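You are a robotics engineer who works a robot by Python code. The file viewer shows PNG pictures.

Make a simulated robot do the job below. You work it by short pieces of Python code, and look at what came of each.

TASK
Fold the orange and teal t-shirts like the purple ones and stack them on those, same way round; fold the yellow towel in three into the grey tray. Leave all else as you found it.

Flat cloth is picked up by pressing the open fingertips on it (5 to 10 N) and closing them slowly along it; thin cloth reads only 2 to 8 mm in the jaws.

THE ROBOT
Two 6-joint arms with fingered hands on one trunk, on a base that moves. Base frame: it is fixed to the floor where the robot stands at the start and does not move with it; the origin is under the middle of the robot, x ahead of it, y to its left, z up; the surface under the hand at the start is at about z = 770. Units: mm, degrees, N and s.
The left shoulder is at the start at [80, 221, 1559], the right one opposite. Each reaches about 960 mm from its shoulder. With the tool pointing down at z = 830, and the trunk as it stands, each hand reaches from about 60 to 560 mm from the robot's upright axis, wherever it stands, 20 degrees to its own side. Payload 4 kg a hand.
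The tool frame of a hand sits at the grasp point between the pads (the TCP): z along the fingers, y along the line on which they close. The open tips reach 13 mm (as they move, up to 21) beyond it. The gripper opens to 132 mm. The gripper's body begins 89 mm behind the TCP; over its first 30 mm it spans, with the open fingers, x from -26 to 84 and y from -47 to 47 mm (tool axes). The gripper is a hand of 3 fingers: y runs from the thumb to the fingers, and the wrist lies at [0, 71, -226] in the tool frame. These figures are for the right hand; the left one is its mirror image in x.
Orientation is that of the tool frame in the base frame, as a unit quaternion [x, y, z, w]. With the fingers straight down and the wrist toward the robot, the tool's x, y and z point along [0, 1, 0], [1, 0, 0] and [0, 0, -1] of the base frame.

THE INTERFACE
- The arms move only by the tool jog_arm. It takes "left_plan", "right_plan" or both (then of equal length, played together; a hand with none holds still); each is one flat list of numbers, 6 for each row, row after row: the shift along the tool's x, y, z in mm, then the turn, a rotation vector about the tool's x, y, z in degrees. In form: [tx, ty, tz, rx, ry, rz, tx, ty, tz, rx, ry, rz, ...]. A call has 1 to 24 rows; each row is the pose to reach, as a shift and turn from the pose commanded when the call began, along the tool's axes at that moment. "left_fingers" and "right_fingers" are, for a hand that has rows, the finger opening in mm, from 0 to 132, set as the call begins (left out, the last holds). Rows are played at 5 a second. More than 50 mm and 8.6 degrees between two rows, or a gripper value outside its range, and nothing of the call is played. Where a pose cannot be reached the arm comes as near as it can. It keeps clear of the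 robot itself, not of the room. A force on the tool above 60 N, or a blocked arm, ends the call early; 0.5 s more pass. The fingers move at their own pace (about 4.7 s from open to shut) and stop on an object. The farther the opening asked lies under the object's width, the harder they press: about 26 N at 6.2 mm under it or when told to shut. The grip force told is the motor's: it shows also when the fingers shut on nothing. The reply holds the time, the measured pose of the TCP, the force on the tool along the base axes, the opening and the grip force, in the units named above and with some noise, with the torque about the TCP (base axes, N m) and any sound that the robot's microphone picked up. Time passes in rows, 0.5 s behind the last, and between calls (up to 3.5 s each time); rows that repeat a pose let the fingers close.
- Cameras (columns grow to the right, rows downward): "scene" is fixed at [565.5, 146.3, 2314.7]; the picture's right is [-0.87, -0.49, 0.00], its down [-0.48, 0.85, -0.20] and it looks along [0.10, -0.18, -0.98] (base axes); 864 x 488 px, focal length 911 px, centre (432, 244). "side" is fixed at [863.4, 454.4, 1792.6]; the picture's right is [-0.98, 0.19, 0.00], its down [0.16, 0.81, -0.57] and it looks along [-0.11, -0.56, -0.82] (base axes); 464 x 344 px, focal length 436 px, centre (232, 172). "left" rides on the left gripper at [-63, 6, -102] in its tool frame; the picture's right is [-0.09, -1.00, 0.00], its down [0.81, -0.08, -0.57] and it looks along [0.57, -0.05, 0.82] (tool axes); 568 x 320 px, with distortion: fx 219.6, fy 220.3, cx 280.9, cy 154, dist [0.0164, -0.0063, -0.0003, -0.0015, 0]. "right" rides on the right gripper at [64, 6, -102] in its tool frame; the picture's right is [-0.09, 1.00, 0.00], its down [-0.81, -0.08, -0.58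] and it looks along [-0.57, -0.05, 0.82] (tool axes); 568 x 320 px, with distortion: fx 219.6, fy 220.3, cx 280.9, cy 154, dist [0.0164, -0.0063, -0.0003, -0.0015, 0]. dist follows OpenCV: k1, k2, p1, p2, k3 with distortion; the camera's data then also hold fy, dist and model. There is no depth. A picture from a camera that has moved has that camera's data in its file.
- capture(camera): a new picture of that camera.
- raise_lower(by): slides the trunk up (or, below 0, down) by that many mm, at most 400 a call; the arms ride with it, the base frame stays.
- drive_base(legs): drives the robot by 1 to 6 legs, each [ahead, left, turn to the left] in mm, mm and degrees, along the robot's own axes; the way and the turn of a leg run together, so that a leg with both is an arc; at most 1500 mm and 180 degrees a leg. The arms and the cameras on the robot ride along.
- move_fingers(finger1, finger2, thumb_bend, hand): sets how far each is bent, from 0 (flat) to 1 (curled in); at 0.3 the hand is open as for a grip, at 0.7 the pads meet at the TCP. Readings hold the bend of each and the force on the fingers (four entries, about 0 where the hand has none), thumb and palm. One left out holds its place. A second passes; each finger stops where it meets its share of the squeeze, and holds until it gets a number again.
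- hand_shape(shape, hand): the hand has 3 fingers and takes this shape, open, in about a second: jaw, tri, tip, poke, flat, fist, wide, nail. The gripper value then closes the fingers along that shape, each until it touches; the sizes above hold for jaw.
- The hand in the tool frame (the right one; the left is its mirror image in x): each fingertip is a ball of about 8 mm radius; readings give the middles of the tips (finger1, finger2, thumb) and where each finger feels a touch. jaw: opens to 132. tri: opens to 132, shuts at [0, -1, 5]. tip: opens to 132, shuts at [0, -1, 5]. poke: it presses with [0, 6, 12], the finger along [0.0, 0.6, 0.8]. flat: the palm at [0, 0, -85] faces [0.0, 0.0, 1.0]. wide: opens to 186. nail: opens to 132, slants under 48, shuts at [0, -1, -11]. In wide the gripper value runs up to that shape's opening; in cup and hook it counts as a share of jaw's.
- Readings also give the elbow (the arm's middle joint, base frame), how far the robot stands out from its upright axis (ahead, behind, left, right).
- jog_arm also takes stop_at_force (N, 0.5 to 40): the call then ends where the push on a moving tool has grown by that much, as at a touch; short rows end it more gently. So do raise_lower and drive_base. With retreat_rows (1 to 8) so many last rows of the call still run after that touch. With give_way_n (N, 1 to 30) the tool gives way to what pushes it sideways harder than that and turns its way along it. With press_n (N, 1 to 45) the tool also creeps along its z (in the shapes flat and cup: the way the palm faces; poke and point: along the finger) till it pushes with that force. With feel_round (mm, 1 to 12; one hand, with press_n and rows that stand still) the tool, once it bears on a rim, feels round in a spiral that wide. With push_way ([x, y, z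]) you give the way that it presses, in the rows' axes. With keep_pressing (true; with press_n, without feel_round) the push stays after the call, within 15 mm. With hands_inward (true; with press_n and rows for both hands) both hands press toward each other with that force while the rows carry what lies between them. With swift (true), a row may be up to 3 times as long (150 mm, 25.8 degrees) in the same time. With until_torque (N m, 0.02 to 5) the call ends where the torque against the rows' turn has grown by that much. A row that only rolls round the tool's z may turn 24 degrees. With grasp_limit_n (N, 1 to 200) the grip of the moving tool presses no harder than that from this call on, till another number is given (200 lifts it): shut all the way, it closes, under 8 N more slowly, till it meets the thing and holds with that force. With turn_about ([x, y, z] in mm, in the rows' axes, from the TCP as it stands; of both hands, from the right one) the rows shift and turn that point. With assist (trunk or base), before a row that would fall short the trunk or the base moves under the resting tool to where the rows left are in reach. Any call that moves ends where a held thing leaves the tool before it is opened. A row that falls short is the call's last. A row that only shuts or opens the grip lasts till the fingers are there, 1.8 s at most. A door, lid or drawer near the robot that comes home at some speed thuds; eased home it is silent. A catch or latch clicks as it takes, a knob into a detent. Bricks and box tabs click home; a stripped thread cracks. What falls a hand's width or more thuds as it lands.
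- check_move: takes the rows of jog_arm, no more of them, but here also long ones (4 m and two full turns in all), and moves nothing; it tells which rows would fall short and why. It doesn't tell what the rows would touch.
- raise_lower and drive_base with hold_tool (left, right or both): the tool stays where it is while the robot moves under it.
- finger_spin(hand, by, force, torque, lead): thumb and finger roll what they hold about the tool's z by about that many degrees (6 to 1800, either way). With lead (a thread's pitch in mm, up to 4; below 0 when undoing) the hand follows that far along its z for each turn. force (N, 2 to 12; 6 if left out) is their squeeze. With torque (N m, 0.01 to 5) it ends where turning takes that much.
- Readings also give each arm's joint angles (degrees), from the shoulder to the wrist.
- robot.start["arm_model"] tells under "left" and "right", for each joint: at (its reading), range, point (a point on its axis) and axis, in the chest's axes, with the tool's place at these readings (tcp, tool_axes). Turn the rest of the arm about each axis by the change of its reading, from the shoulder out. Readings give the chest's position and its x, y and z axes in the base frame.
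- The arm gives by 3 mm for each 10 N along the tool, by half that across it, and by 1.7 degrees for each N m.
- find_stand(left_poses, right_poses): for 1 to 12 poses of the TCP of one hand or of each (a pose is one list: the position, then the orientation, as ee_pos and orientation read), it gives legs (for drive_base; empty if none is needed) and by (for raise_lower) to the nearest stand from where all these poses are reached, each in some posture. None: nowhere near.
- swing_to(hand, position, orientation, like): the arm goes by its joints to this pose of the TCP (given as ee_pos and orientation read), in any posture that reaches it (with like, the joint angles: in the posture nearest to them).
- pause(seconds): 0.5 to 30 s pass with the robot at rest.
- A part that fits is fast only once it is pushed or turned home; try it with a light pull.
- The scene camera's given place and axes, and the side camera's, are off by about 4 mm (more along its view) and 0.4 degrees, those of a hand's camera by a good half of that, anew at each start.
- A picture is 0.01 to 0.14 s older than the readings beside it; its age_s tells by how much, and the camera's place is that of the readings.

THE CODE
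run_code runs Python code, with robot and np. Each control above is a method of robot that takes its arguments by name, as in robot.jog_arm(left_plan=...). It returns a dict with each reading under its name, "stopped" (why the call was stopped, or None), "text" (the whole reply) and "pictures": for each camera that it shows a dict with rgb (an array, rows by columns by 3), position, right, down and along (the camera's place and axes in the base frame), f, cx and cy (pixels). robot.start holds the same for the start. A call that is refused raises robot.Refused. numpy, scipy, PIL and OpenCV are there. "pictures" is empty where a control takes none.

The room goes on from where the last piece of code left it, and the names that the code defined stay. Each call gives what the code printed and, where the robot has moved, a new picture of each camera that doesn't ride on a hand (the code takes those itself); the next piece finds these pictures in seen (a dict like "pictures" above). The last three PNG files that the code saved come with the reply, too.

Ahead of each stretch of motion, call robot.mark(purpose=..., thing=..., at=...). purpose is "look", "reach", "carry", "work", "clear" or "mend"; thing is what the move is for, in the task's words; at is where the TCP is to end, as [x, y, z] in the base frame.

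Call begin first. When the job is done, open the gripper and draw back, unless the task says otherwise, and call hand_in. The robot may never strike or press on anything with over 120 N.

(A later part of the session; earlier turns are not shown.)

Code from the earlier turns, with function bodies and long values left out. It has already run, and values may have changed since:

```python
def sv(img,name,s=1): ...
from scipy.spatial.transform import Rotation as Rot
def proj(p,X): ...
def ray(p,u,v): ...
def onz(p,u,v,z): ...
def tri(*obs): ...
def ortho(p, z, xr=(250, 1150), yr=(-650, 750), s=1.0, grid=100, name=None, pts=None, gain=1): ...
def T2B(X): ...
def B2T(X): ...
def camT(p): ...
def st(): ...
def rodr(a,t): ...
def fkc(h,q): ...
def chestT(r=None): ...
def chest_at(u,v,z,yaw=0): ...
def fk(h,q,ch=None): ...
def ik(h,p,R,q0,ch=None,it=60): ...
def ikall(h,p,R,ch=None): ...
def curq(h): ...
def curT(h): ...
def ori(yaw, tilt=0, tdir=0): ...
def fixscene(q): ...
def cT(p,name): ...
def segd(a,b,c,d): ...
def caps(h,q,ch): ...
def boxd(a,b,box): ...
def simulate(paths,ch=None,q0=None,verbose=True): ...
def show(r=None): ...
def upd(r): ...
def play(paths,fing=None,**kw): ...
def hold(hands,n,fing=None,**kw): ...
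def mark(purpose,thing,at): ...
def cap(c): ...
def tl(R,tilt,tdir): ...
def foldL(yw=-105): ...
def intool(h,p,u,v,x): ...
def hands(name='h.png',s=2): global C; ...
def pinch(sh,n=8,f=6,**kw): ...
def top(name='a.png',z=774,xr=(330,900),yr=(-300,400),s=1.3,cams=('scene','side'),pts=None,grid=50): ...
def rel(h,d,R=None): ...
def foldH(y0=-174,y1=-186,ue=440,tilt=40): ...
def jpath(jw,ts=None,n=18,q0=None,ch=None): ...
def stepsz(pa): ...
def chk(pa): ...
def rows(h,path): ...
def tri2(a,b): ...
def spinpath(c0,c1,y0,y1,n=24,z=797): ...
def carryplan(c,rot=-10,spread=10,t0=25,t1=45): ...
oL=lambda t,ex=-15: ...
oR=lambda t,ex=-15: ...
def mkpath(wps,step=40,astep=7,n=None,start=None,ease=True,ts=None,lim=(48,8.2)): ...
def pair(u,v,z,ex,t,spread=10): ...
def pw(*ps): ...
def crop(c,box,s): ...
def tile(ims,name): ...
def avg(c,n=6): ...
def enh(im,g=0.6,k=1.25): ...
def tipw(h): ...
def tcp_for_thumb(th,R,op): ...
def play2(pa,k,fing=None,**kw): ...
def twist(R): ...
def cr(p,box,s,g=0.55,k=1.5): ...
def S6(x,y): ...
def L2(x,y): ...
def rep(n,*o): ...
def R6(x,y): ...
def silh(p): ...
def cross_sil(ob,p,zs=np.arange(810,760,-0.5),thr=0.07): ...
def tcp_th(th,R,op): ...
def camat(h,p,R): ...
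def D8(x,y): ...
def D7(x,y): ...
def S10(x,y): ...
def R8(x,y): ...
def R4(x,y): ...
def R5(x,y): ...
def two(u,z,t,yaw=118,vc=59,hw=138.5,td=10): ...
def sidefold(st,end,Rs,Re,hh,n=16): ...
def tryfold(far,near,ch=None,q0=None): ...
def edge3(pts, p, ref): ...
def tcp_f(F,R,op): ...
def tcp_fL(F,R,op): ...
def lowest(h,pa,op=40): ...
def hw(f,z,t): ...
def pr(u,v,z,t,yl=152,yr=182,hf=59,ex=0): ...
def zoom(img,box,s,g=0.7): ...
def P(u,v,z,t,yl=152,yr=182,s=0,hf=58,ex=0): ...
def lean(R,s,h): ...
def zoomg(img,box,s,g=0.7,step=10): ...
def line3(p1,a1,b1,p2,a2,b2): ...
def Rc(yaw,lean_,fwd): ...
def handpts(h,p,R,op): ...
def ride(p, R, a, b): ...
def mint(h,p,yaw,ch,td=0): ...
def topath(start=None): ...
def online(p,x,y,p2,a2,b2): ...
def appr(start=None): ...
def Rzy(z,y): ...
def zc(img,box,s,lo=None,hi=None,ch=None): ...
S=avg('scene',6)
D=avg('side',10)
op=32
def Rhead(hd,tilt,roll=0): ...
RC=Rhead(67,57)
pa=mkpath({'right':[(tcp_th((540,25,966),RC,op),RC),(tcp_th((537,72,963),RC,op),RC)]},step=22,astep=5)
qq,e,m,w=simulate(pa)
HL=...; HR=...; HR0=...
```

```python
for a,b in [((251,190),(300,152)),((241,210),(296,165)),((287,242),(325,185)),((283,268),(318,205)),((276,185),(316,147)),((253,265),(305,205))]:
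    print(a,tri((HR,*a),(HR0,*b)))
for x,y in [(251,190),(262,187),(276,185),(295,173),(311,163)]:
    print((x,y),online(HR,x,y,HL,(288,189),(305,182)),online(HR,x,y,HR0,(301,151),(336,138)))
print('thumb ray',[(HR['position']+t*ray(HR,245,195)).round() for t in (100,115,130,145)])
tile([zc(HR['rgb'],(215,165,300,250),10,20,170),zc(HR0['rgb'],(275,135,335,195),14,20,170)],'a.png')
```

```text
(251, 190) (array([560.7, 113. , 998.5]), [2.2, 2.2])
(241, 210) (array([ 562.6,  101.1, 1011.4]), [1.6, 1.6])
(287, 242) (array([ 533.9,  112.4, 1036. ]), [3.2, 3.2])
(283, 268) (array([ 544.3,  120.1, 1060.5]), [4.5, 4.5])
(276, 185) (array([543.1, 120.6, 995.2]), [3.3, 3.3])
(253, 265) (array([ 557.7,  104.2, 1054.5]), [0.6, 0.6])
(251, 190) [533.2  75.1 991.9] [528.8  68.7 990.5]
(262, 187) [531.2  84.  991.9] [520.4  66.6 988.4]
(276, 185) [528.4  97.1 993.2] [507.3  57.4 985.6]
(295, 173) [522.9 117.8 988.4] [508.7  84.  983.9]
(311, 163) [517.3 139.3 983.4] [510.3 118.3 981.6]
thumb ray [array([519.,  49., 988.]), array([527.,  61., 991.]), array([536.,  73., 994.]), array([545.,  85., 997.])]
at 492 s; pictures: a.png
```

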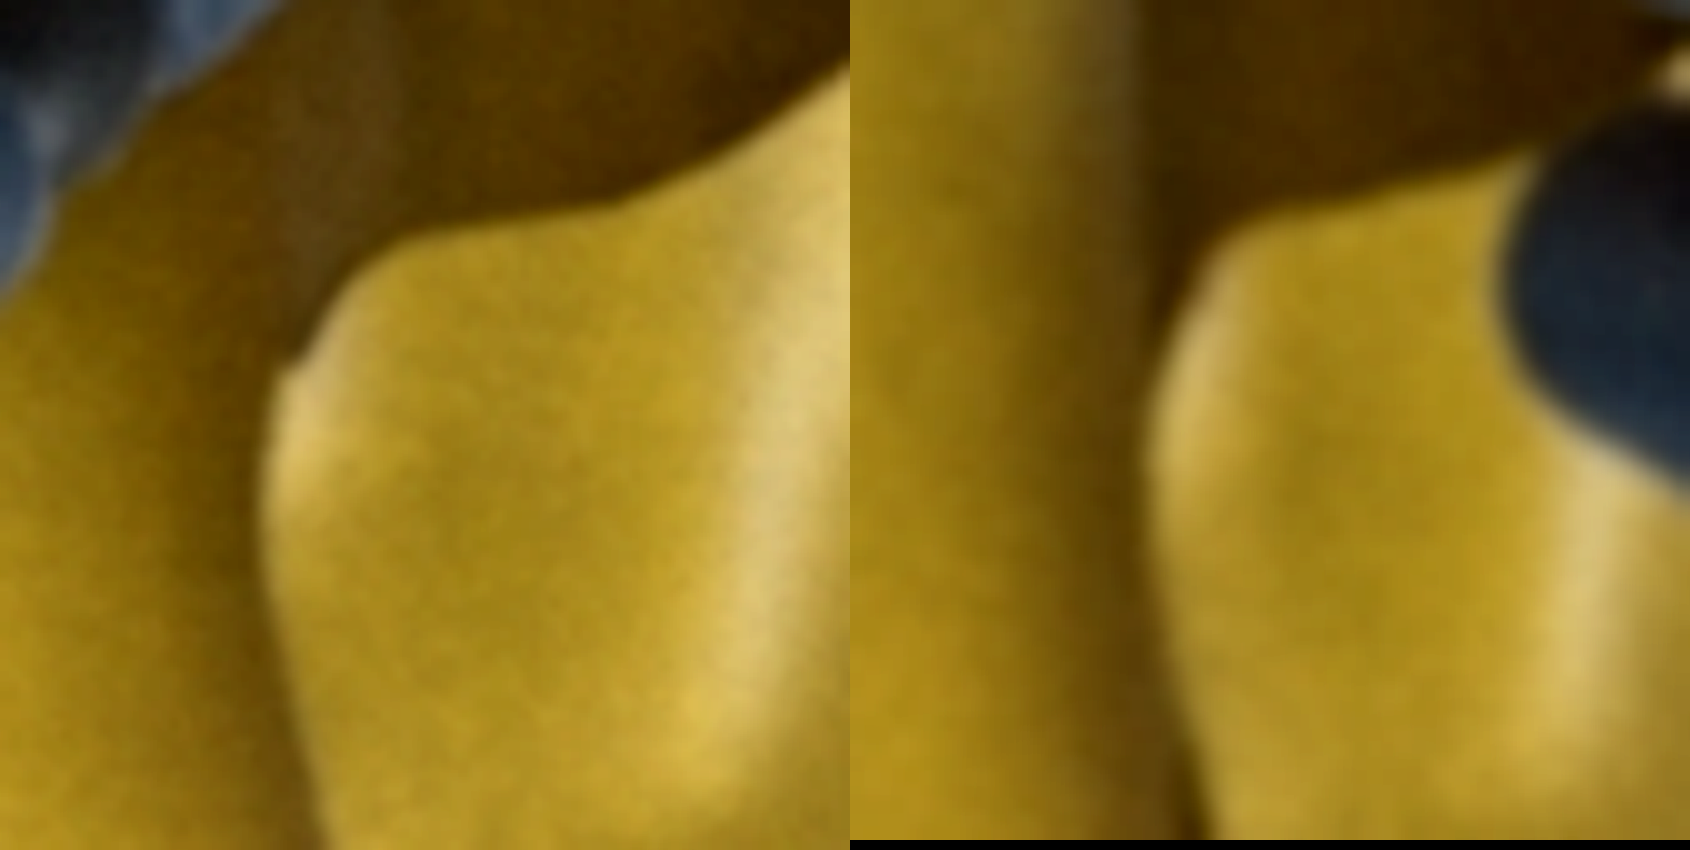

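```python
qL=curq('left')
for pos in [(580,130,1230),(620,130,1250),(660,130,1260),(620,60,1250)]:
  for yaw in (70,50,30):
    o=[]
    for t,dd in [(24,0),(35,0),(45,0),(55,0),(35,25),(45,25),(55,25),(45,45)]:
        R=ori(yaw,t,yaw-180+22+dd)
        q_,e=ik('left',np.array(pos,float),R,qL,chestT())
        o.append((t,dd,int(q_[4]) if e<0.5 else None))
    print(pos,yaw,o)
```

```text
(580, 130, 1230) 70 [(24, 0, None), (35, 0, -114), (45, 0, -112), (55, 0, -111), (35, 25, -109), (45, 25, -106), (55, 25, -103), (45, 45, -101)]
(580, 130, 1230) 50 [(24, 0, None), (35, 0, None), (45, 0, None), (55, 0, None), (35, 25, None), (45, 25, None), (55, 25, None), (45, 45, None)]
(580, 130, 1230) 30 [(24, 0, None), (35, 0, None), (45, 0, None), (55, 0, None), (35, 25, None), (45, 25, None), (55, 25, None), (45, 45, None)]
(620, 130, 1250) 70 [(24, 0, None), (35, 0, -113), (45, 0, -111), (55, 0, -111), (35, 25, -109), (45, 25, -105), (55, 25, -102), (45, 45, -100)]
(620, 130, 1250) 50 [(24, 0, None), (35, 0, None), (45, 0, None), (55, 0, None), (35, 25, None), (45, 25, None), (55, 25, None), (45, 45, None)]
(620, 130, 1250) 30 [(24, 0, None), (35, 0, None), (45, 0, None), (55, 0, None), (35, 25, None), (45, 25, None), (55, 25, None), (45, 45, None)]
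(660, 130, 1260) 70 [(24, 0, -115), (35, 0, -112), (45, 0, -111), (55, 0, -111), (35, 25, -107), (45, 25, -104), (55, 25, -102), (45, 45, -99)]
(660, 130, 1260) 50 [(24, 0, None), (35, 0, None), (45, 0, None), (55, 0, None), (35, 25, None), (45, 25, None), (55, 25, None), (45, 45, None)]
(660, 130, 1260) 30 [(24, 0, None), (35, 0, None), (45, 0, None), (55, 0, None), (35, 25, None), (45, 25, None), (55, 25, None), (45, 45, None)]
(620, 60, 1250) 70 [(24, 0, -110), (35, 0, -107), (45, 0, -105), (55, 0, -104), (35, 25, -102), (45, 25, -98), (55, 25, -95), (45, 45, -94)]
(620, 60, 1250) 50 [(24, 0, None), (35, 0, None), (45, 0, None), (55, 0, None), (35, 25, None), (45, 25, None), (55, 25, -114), (45, 45, -110)]
(620, 60, 1250) 30 [(24, 0, None), (35, 0, None), (45, 0, None), (55, 0, None), (35, 25, None), (45, 25, None), (55, 25, None), (45, 45, None)]
at 492 s; pictures: none, as the robot has not moved
```

```python
RC=Rhead(70,55)
pL,RLc=curT('left')
pa=mkpath({'left':[(pL+np.array([6,0,8]),ori(74,32,-15)),((610,105,1248),ori(70,30,-55)),((618,95,1256),ori(68,31,-85))],
           'right':[(tcp_th((535,25,965),RC,op),RC),(tcp_th((548,-30,995),RC,op),RC),(tcp_th((560,-45,1030),RC,op),RC)]},step=24,astep=5.5)
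qq,e,m,w=simulate(pa)
if max(e.values())<1 and chk(pa):
    mark('work','yellow towel',(618,95,1256))
    r=play(pa); show()
    hands()
```

```text
rows 10 ikerr {'left': 0.3, 'right': 0.3} margin {'left': (2, 4, 9), 'right': (12, 5, 5)} jump {'left': 6, 'right': 16} clear {} qend {'left': [2, 37, 81, 77, -113, 97], 'right': [-1, -5, 96, 38, -35, -157]}
every row is in reach
left T [ 618.2   95.8 1256.5] z [ 0.05 -0.51 -0.86] yaw 64 F [-1.6  0.5  0.1] gap 0.0 grip 26.1 ff [0.1, 0.1, 0.1, 0.0, 0.1, 0.0] tips [[-12.1, 5.1, 5.4], [12.2, 4.8, 6.9], [0.0, -1.4, 2.7]] q [2, 36, 83, 77, -113, 98]
right T [ 534.7  -40.5 1033.2] z [ 0.28  0.77 -0.58] yaw 160 F [ 0.3  0.4 -1. ] gap 31.8 grip 0.1 ff [0.0, 0.1, 0.0, 0.1, 0.1, 0.1] tips [[11.8, 24.5, 5.0], [-12.4, 24.1, 5.6], [0.5, -24.8, 3.6]] q [-1, -6, 98, 38, -35, -157]
t 494.7 chest [ -15.   25. 1570.] head 0.10000000000000142 stopped None
at 495 s; pictures: scene, side, h.png
```

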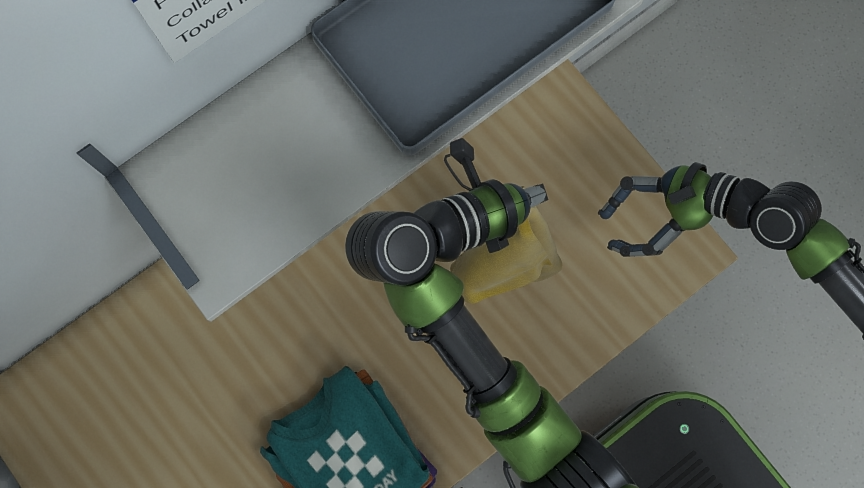

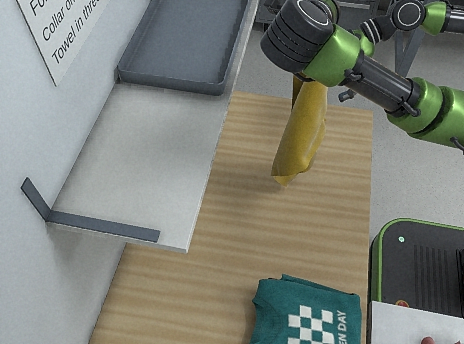

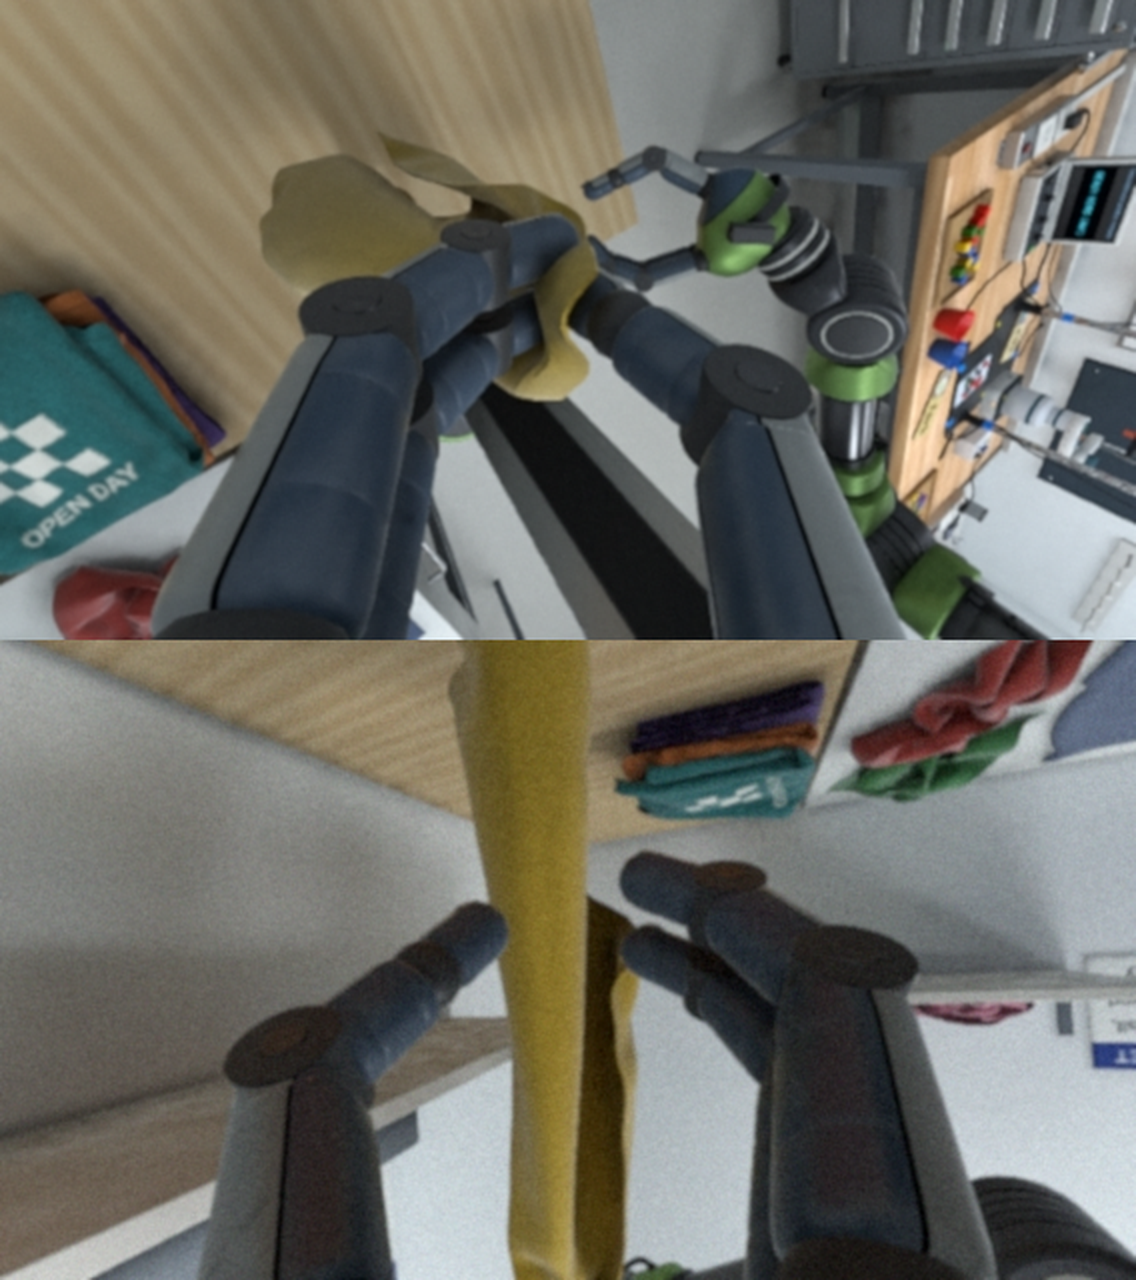

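```python
HL=avg('left',6); HR=avg('right',12); S=avg('scene',8); D=avg('side',8)
tile([zoomg(HL['rgb'],(230,80,340,220),6,g=0.55),zoomg(HR['rgb'],(240,110,360,320),4.5,g=0.45)],'a.png')
tile([zoomg(S['rgb'],(490,195,580,305),8,g=0.55),zoomg(D['rgb'],(265,65,360,195),6.5,g=0.55)],'b.png')
```

```text
at 498 s; pictures: a.png, b.png
```

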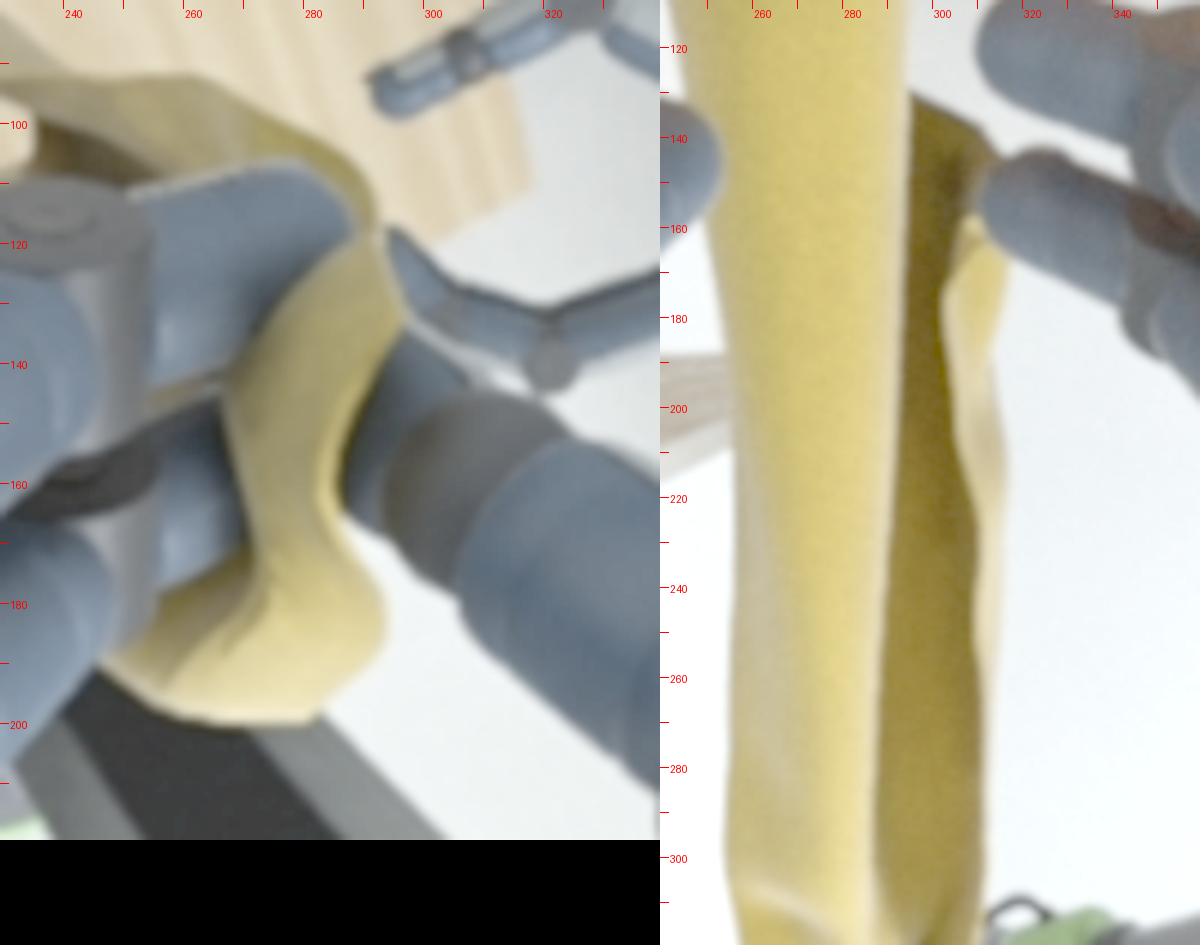

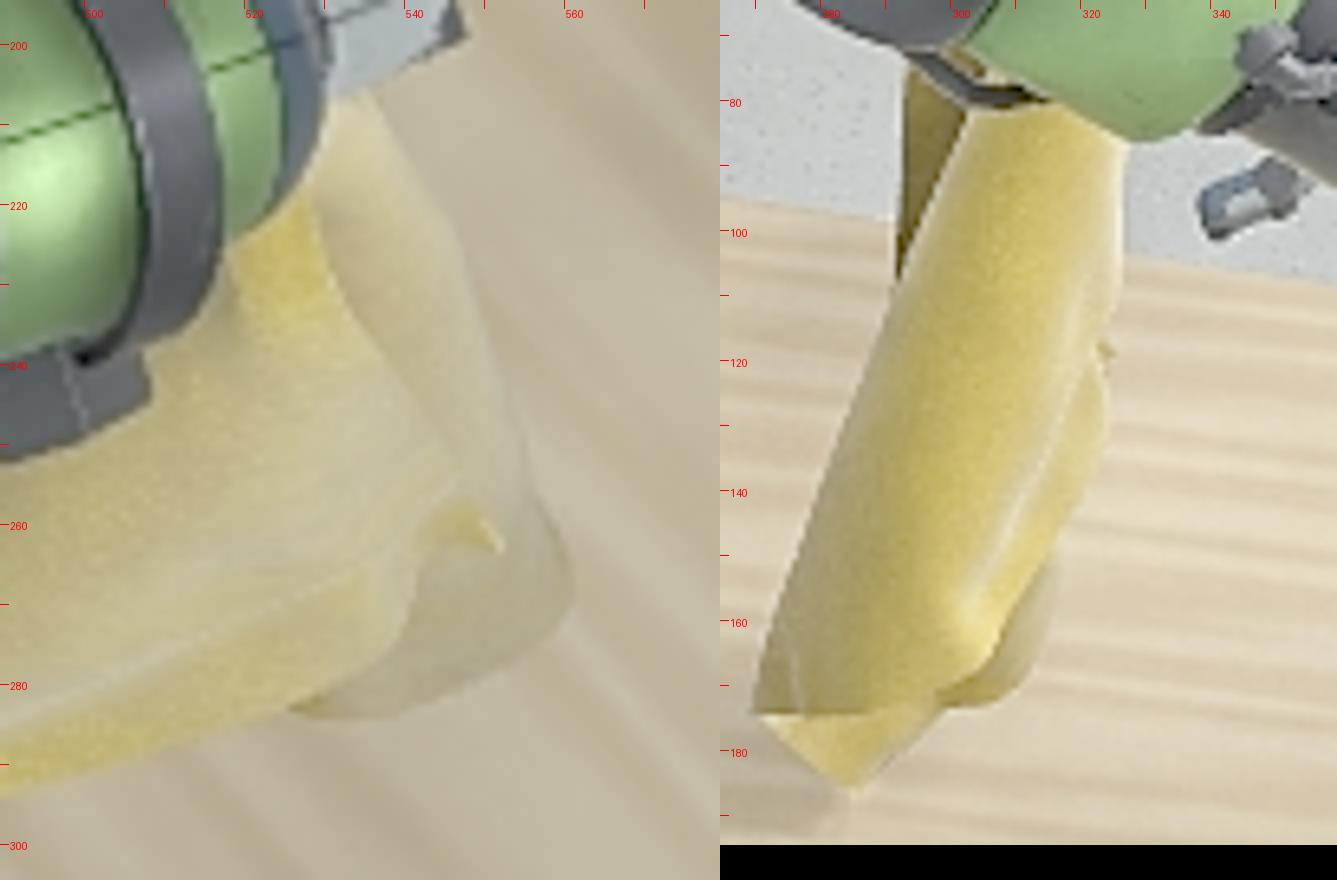

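```python
Xc,e_=tri((S,552,263.5),(D,325.5,118.5),(HR,316.5,167)); print(Xc,e_,np.linalg.norm(Xc-curT('left')[0]))
print(tri((S,552,263.5),(HR,316.5,167)),tri((S,552,263.5),(D,325.5,118.5)))
for x,y in [(303,176),(306,200),(310,230)]: print('short',online(HR,x,y,S,(549,256),(531,231)))
for x,y in [(309,158),(311,150),(311,139)]: print('long',online(HR,x,y,S,(542,262),(539,274)))
print('pleat',[onz(S,*a,z).round().tolist() for a,z in [((560,268),860),((552,240),1030),((548,228),1030)]])
print('pleat rays',[[(HR['position']+t*ray(HR,x,165)).round().tolist() for t in (170,200,230)] for x in (255,293)])
```

```text
[ 545.9   67.  1055.7] [0.9, 1.9, 2.4] 215.35862202307732
(array([ 544.9,   66.7, 1055.9]), [1.5, 1.5]) (array([ 547. ,   65.6, 1053.5]), [0.6, 0.6])
short [ 557.6   64.7 1064.1]
short [ 558.1   70.6 1090. ]
short [ 558.6   78.3 1124.1]
long [ 553.8   78.6 1046.5]
long [ 551.5   80.6 1038.1]
long [ 550.5   80.4 1026.3]
pleat [[546.0, 16.0, 860.0], [575.0, 38.0, 1030.0], [592.0, 32.0, 1030.0]]
pleat rays [[[573.0, -4.0, 1047.0], [588.0, 22.0, 1048.0], [603.0, 48.0, 1049.0]], [[547.0, 8.0, 1049.0], [557.0, 37.0, 1051.0], [568.0, 65.0, 1052.0]]]
at 498 s; pictures: none, as the robot has not moved
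```

```python
RC=Rhead(64,56)
tw=[(549,10,1046),(557,42,1051),(565,64,1055),(567,83,1063)]
pa=mkpath({'right':[(tcp_th(t_,RC,op),RC) for t_ in tw]},step=18,astep=5)
qq,e,m,w=simulate(pa)
if max(e.values())<1 and chk(pa):
    mark('reach','yellow towel',pa['right'][-1][0])
    r=play(pa); show(); print(tipw('right'))
    HR=avg('right',8); S=avg('scene',5)
    tile([zoomg(HR['rgb'],(190,60,380,290),4.2,g=0.45),zoomg(S['rgb'],(490,195,610,305),8,g=0.55)],'a.png')
```

```text
rows 10 ikerr {'right': 0.3} margin {'right': (18, 5, 0)} jump {'right': 10} clear {} qend {'right': [-24, -2, 98, -9, -32, -103]}
every row is in reach
left T [ 618.1   96.  1256.5] z [ 0.05 -0.51 -0.86] yaw 65 F [-1.   0.9  0.1] gap 0.0 grip 25.8 ff [0.0, 0.0, 0.1, 0.1, 0.1, 0.0] tips [[-12.1, 5.1, 5.4], [12.2, 4.8, 6.9], [0.0, -1.4, 2.7]] q [2, 36, 83, 77, -113, 98]
right T [ 543.8   91.4 1065.4] z [ 0.36  0.74 -0.56] yaw 154 F [ 0.4  0.7 -1.4] gap 31.8 grip 0.2 ff [0.0, 0.0, 0.0, 0.0, 0.0, 0.0] tips [[11.8, 24.5, 5.0], [-12.4, 24.1, 5.6], [0.5, -24.8, 3.6]] q [-24, -2, 99, -10, -32, -103]
t 500.1 chest [ -15.   25. 1570.] head 0.10000000000000142 stopped None
[[ 520.7   99.8 1052.7]
 [ 527.2  112.3 1072.4]
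 [ 567.3   83.  1063.1]]
at 502 s; pictures: scene, side, a.png
```

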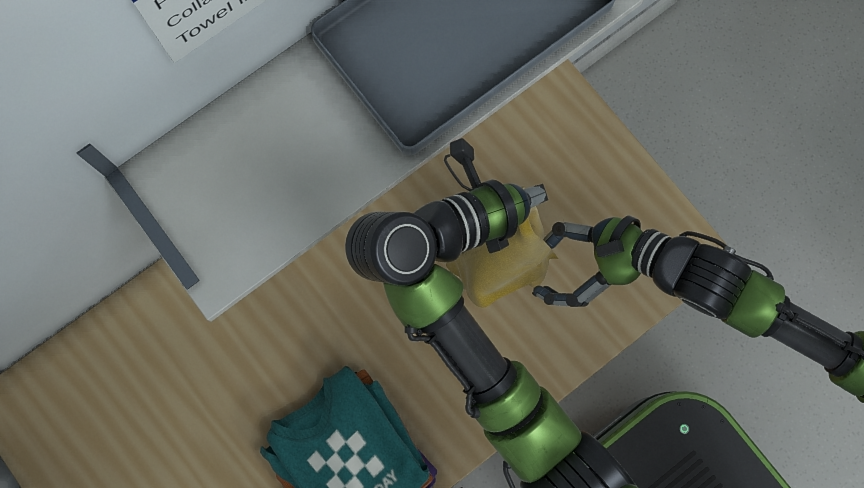

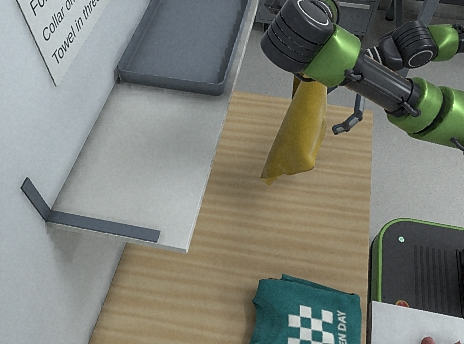

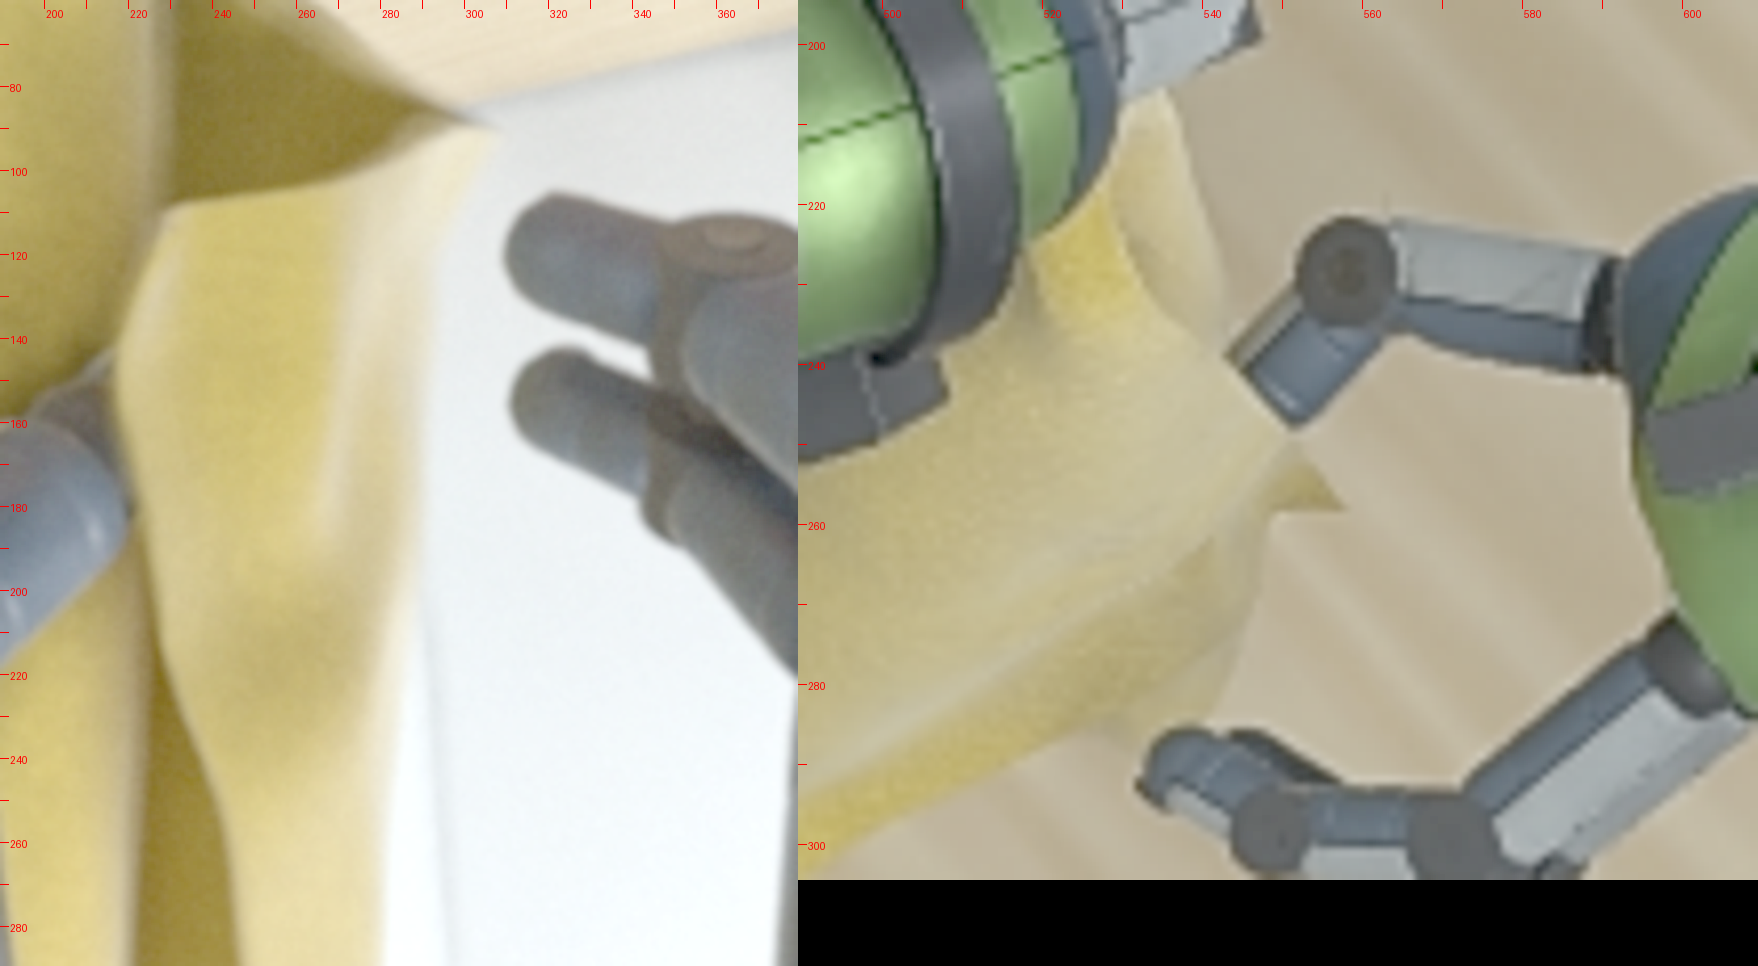

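```python
o=[]
for i in range(7): o+=[0,-16*min(1,(i+1)/4),0,0,0,0]
r=upd(robot.jog_arm(right_plan=o,right_fingers=0)); show(); print(tipw('right'))
HR=avg('right',6); S=avg('scene',4); HL=avg('left',3)
tile([zoomg(HR['rgb'],(190,60,380,290),4.0,g=0.45),zoomg(S['rgb'],(490,195,610,305),7,g=0.55)],'a.png')
```

```text
left T [ 618.2   95.9 1256.5] z [ 0.05 -0.51 -0.86] yaw 65 F [-1.1  0.7 -0.3] gap 0.0 grip 26.0 ff [0.0, 0.1, 0.1, 0.0, 0.0, 0.1] tips [[-12.1, 5.1, 5.4], [12.2, 4.8, 6.9], [0.0, -1.4, 2.7]] q [2, 36, 83, 77, -113, 98]
right T [ 557.6   84.  1065.2] z [ 0.36  0.74 -0.56] yaw 154 F [ 0.3  0.5 -1.3] gap 0.0 grip 13.4 ff [0.0, 0.1, 0.0, 0.1, 0.1, 0.1] tips [[11.9, 6.4, 7.0], [-11.6, 5.5, 7.5], [0.1, -7.8, 5.9]] q [-22, -1, 97, -6, -31, -106]
t 504.2 chest [ -15.   25. 1570.] head 0.10000000000000142 stopped None
[[ 551.5   85.9 1051.4]
 [ 558.2   97.8 1070.6]
 [ 566.8   84.9 1061.8]]
at 506 s; pictures: scene, side, a.png
```

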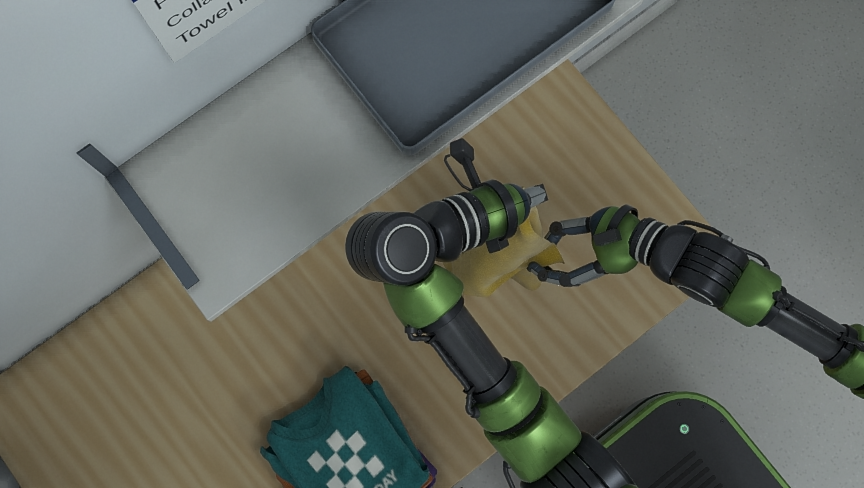

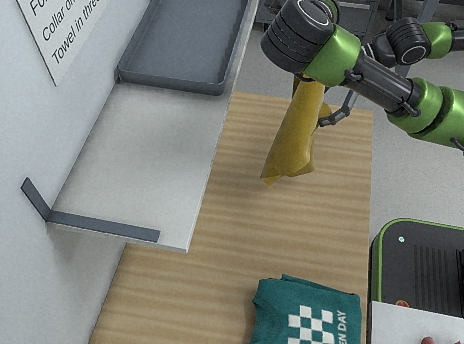

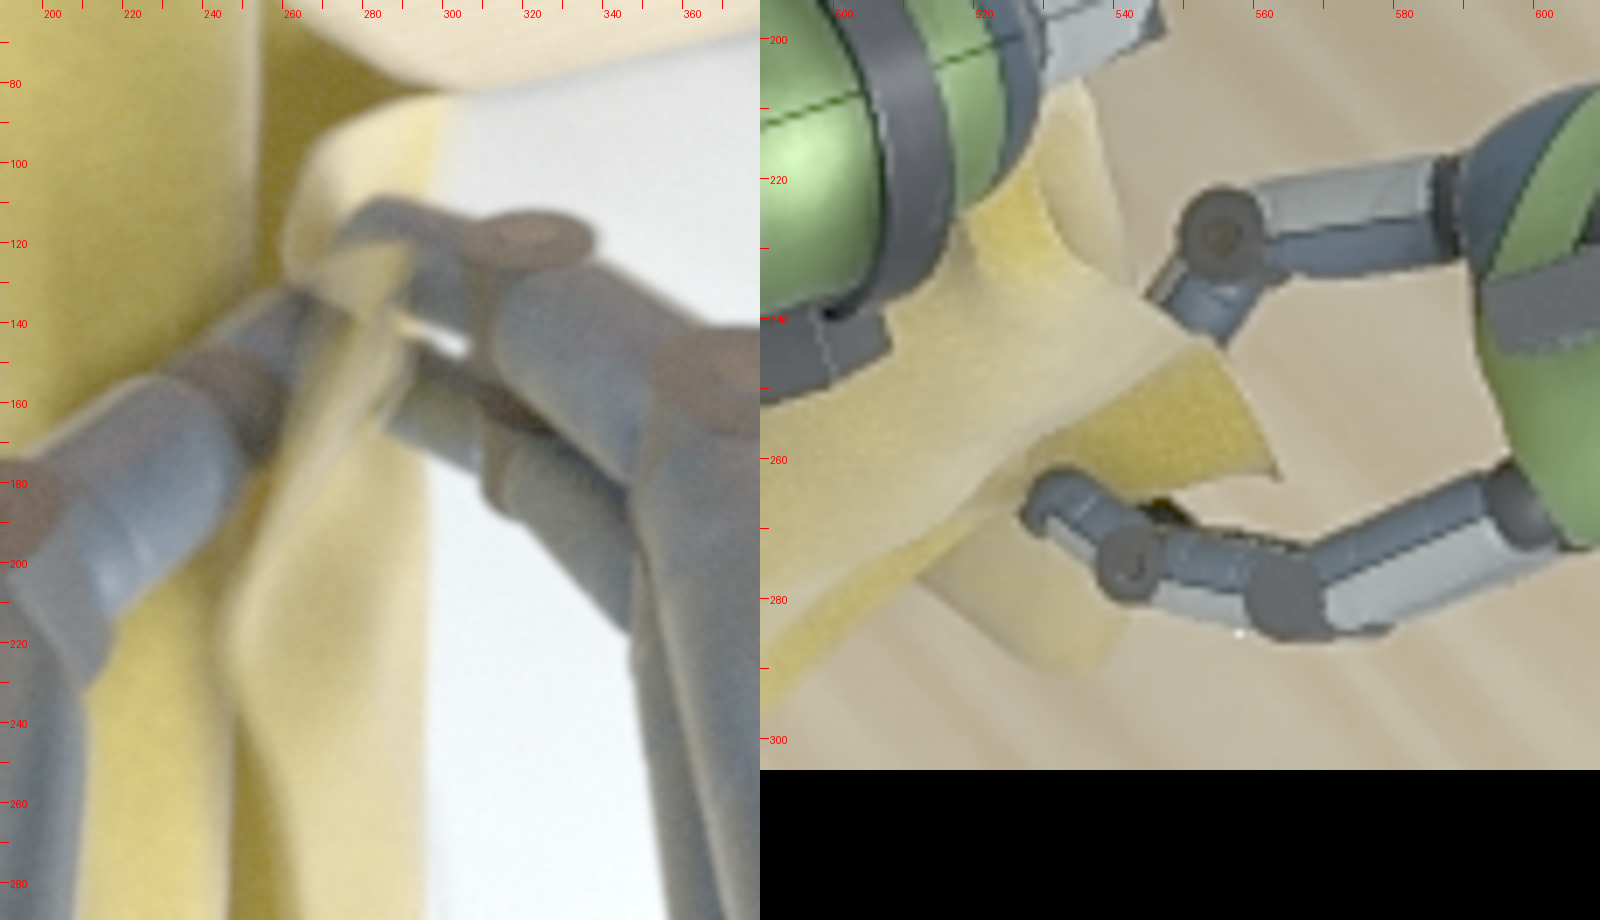

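```python
def T2(u,z,t,hw=102,vc=28,yl=148,yr=178,dz=0,du=0,s=0):
    d={'left':(np.array([u,vc+hw,z],float),ori(yl,t,0)),'right':(np.array([u+du,vc-hw,z+dz],float),ori(yr,t,0))}
    return {h:(p,lean(R,s,h)) if s else (p,R) for h,(p,R) in d.items()}
e1=T2(430,1175,26,hw=100,dz=-10,yl=146,s=5)
pa=mkpath({'left':[((575,120,1235),ori(100,28,-45)),((505,130,1200),ori(128,26,-20)),e1['left']],
           'right':[((535,25,1085),Rhead(62,45)),((490,-40,1130),ori(168,30,35)),e1['right']]},step=28,astep=6.5)
print([round(np.linalg.norm(a[0]-b[0])) for a,b in zip(pa['left'],pa['right'])])
qq,e,m,w=simulate(pa)
if max(e.values())<1 and chk(pa):
    mark('work','yellow towel',e1['left'][0])
    r=play(pa); show()
    hands()
```

```text
[200, 197, 192, 188, 185, 182, 180, 179, 179, 181, 184, 187, 192, 197, 200]
 rows 15 ikerr {'left': 0.2, 'right': 0.2} margin {'left': (4, 4, 0), 'right': (9, 2, 14)} jump {'left': 7, 'right': 5} clear {} qend {'left': [-15, -16, 140, 13, -63, 157], 'right': [-27, -19, 138, -27, -58, -149]}
every row is in reach
left T [ 429.9  127.9 1175. ] z [ 0.4  -0.08 -0.91] yaw 143 F [-0.3  0.3  0.2] gap 0.0 grip 26.2 ff [0.0, 0.1, 0.0, 0.0, 0.1, 0.1] tips [[-12.1, 5.1, 5.4], [11.6, 3.4, 7.7], [-0.3, -1.7, 3.6]] q [-15, -17, 140, 13, -62, 157]
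right T [ 430.   -71.6 1164.5] z [ 0.44  0.09 -0.89] yaw 177 F [ 0.6  1.2 -1.2] gap 0.0 grip 26.1 ff [0.0, 0.0, 0.0, 0.0, 0.0, 0.0] tips [[12.0, 2.4, 5.6], [-12.2, 5.0, 5.5], [0.1, -5.6, 4.4]] q [-28, -19, 138, -28, -58, -148]
t 512.5 chest [ -17.   25. 1570.] head 0.10000000000000142 stopped None
at 513 s; pictures: scene, side, h.png
```

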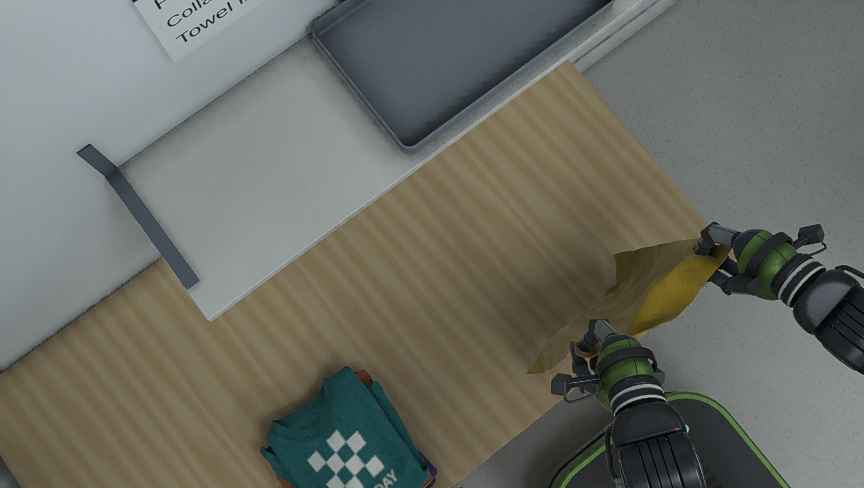

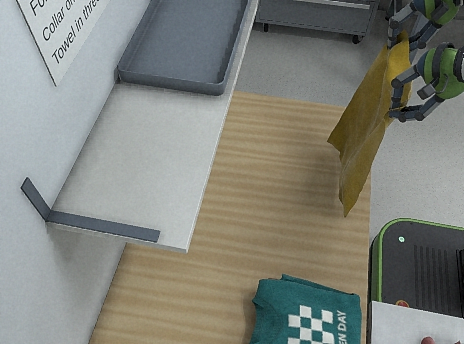

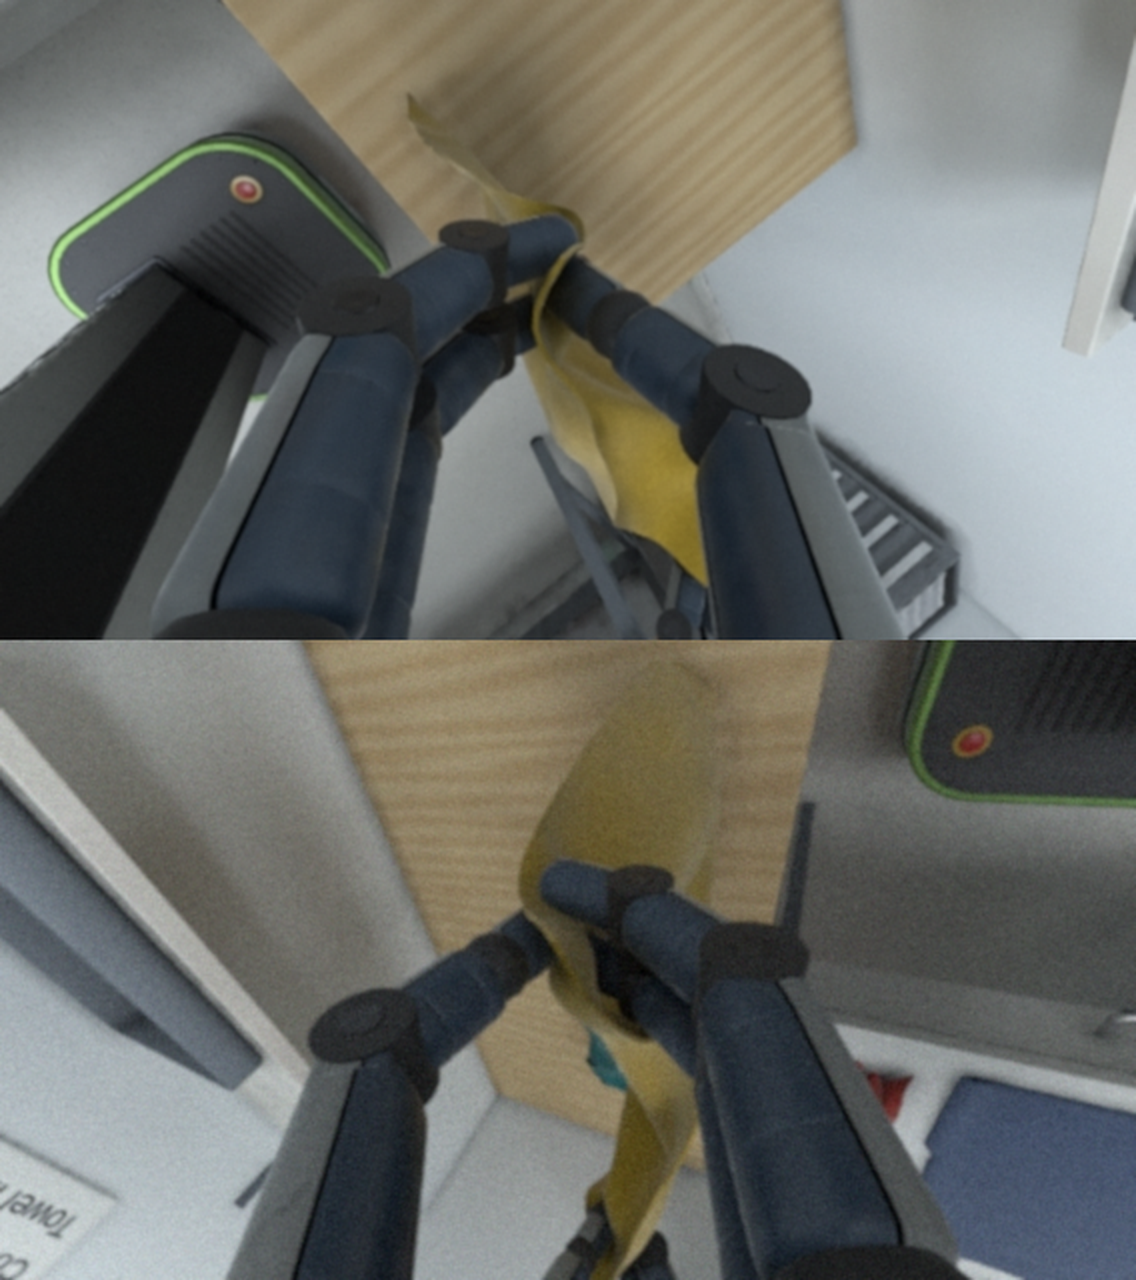

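```python
HL=avg('left',4); HR=avg('right',6); S=avg('scene',6); D=avg('side',8)
print('B',tri((S,527,373),(D,345.5,217),(HL,204.5,47)))
print('G',tri((S,615,255),(D,328,141)))
tile([zoomg(S['rgb'],(515,220,745,390),4.5,g=0.55),zoomg(D['rgb'],(315,10,440,225),4,g=0.55)],'a.png')
```

```text
B (array([447.1, 160.3, 806.7]), [3.2, 3.0, 4.1])
G (array([509.1, -87.5, 797.4]), [0.4, 0.4])
at 519 s; pictures: a.png
```

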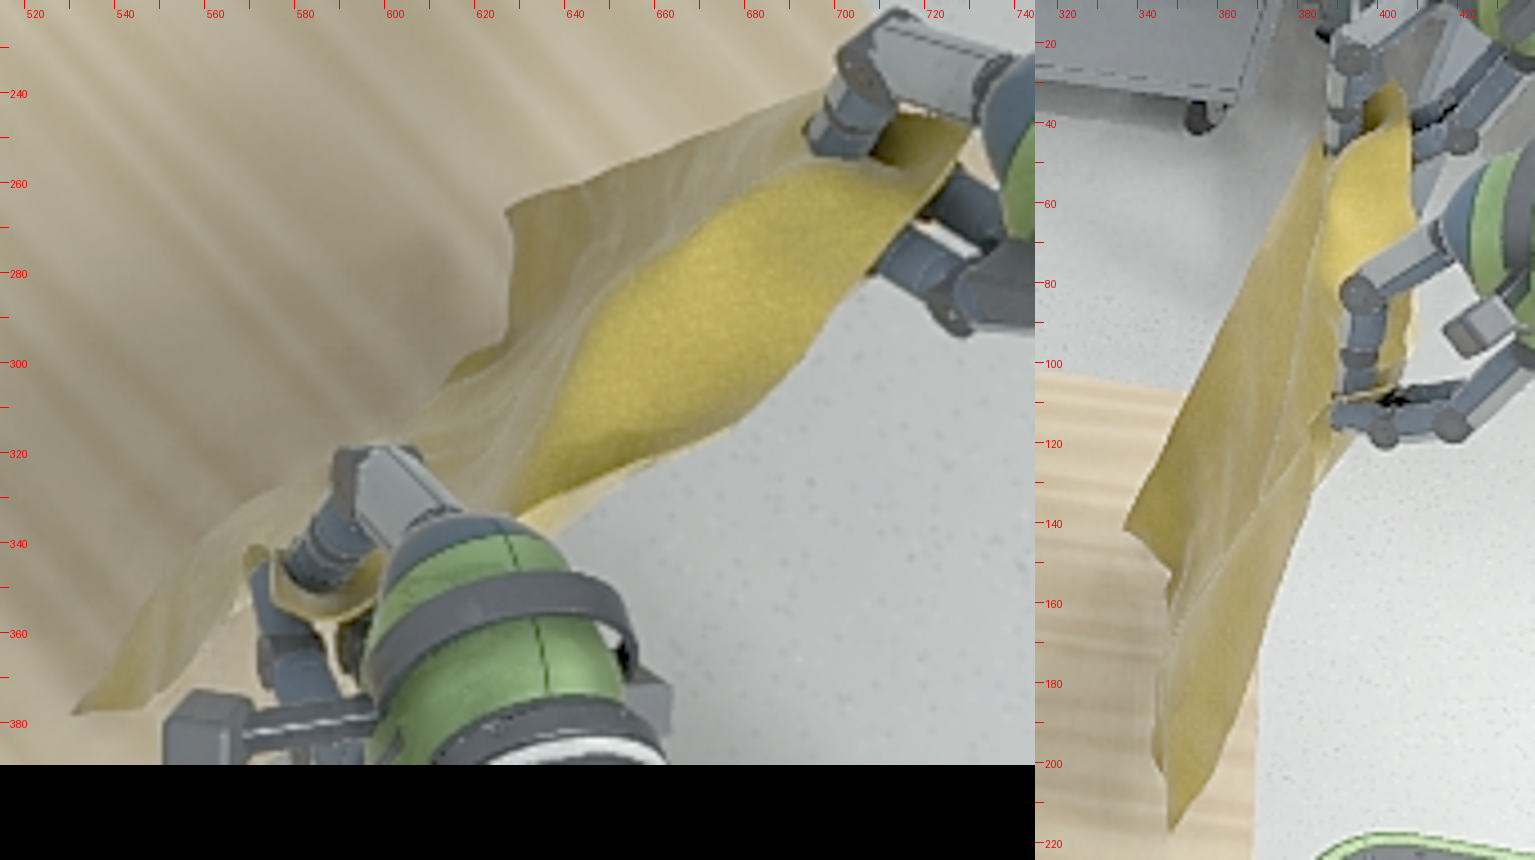

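```python
B_=tri((S,531,378),(D,348.5,217)); G_=tri((S,627,266),(D,337,141)); C_=tri((S,730,246),(D,404,30))
print(B_,G_,C_,np.linalg.norm(B_[0]-G_[0]))
print(tipw('left'),tipw('right'))
print(np.linalg.norm(C_[0]-G_[0]))
tile([zoomg(HL['rgb'],(200,60,380,320),3.6,g=0.55),zoomg(HR['rgb'],(220,60,400,320),3.6,g=0.5)],'a.png')
```

```text
(array([435.4, 156.3, 799.2]), [0.4, 0.4]) (array([482.8, -91.2, 799.2]), [0.4, 0.4]) (array([ 417.4,  -94.5, 1193.6]), [0.4, 0.4]) 251.99803570663008
[[ 434.8  140.4 1170.2]
 [ 424.1  119.7 1164.8]
 [ 432.7  127.  1172.4]] [[ 430.2  -82.9 1157.2]
 [ 427.9  -58.7 1158.6]
 [ 436.9  -71.6 1163. ]]
399.7992121052765
at 519 s; pictures: a.png
```

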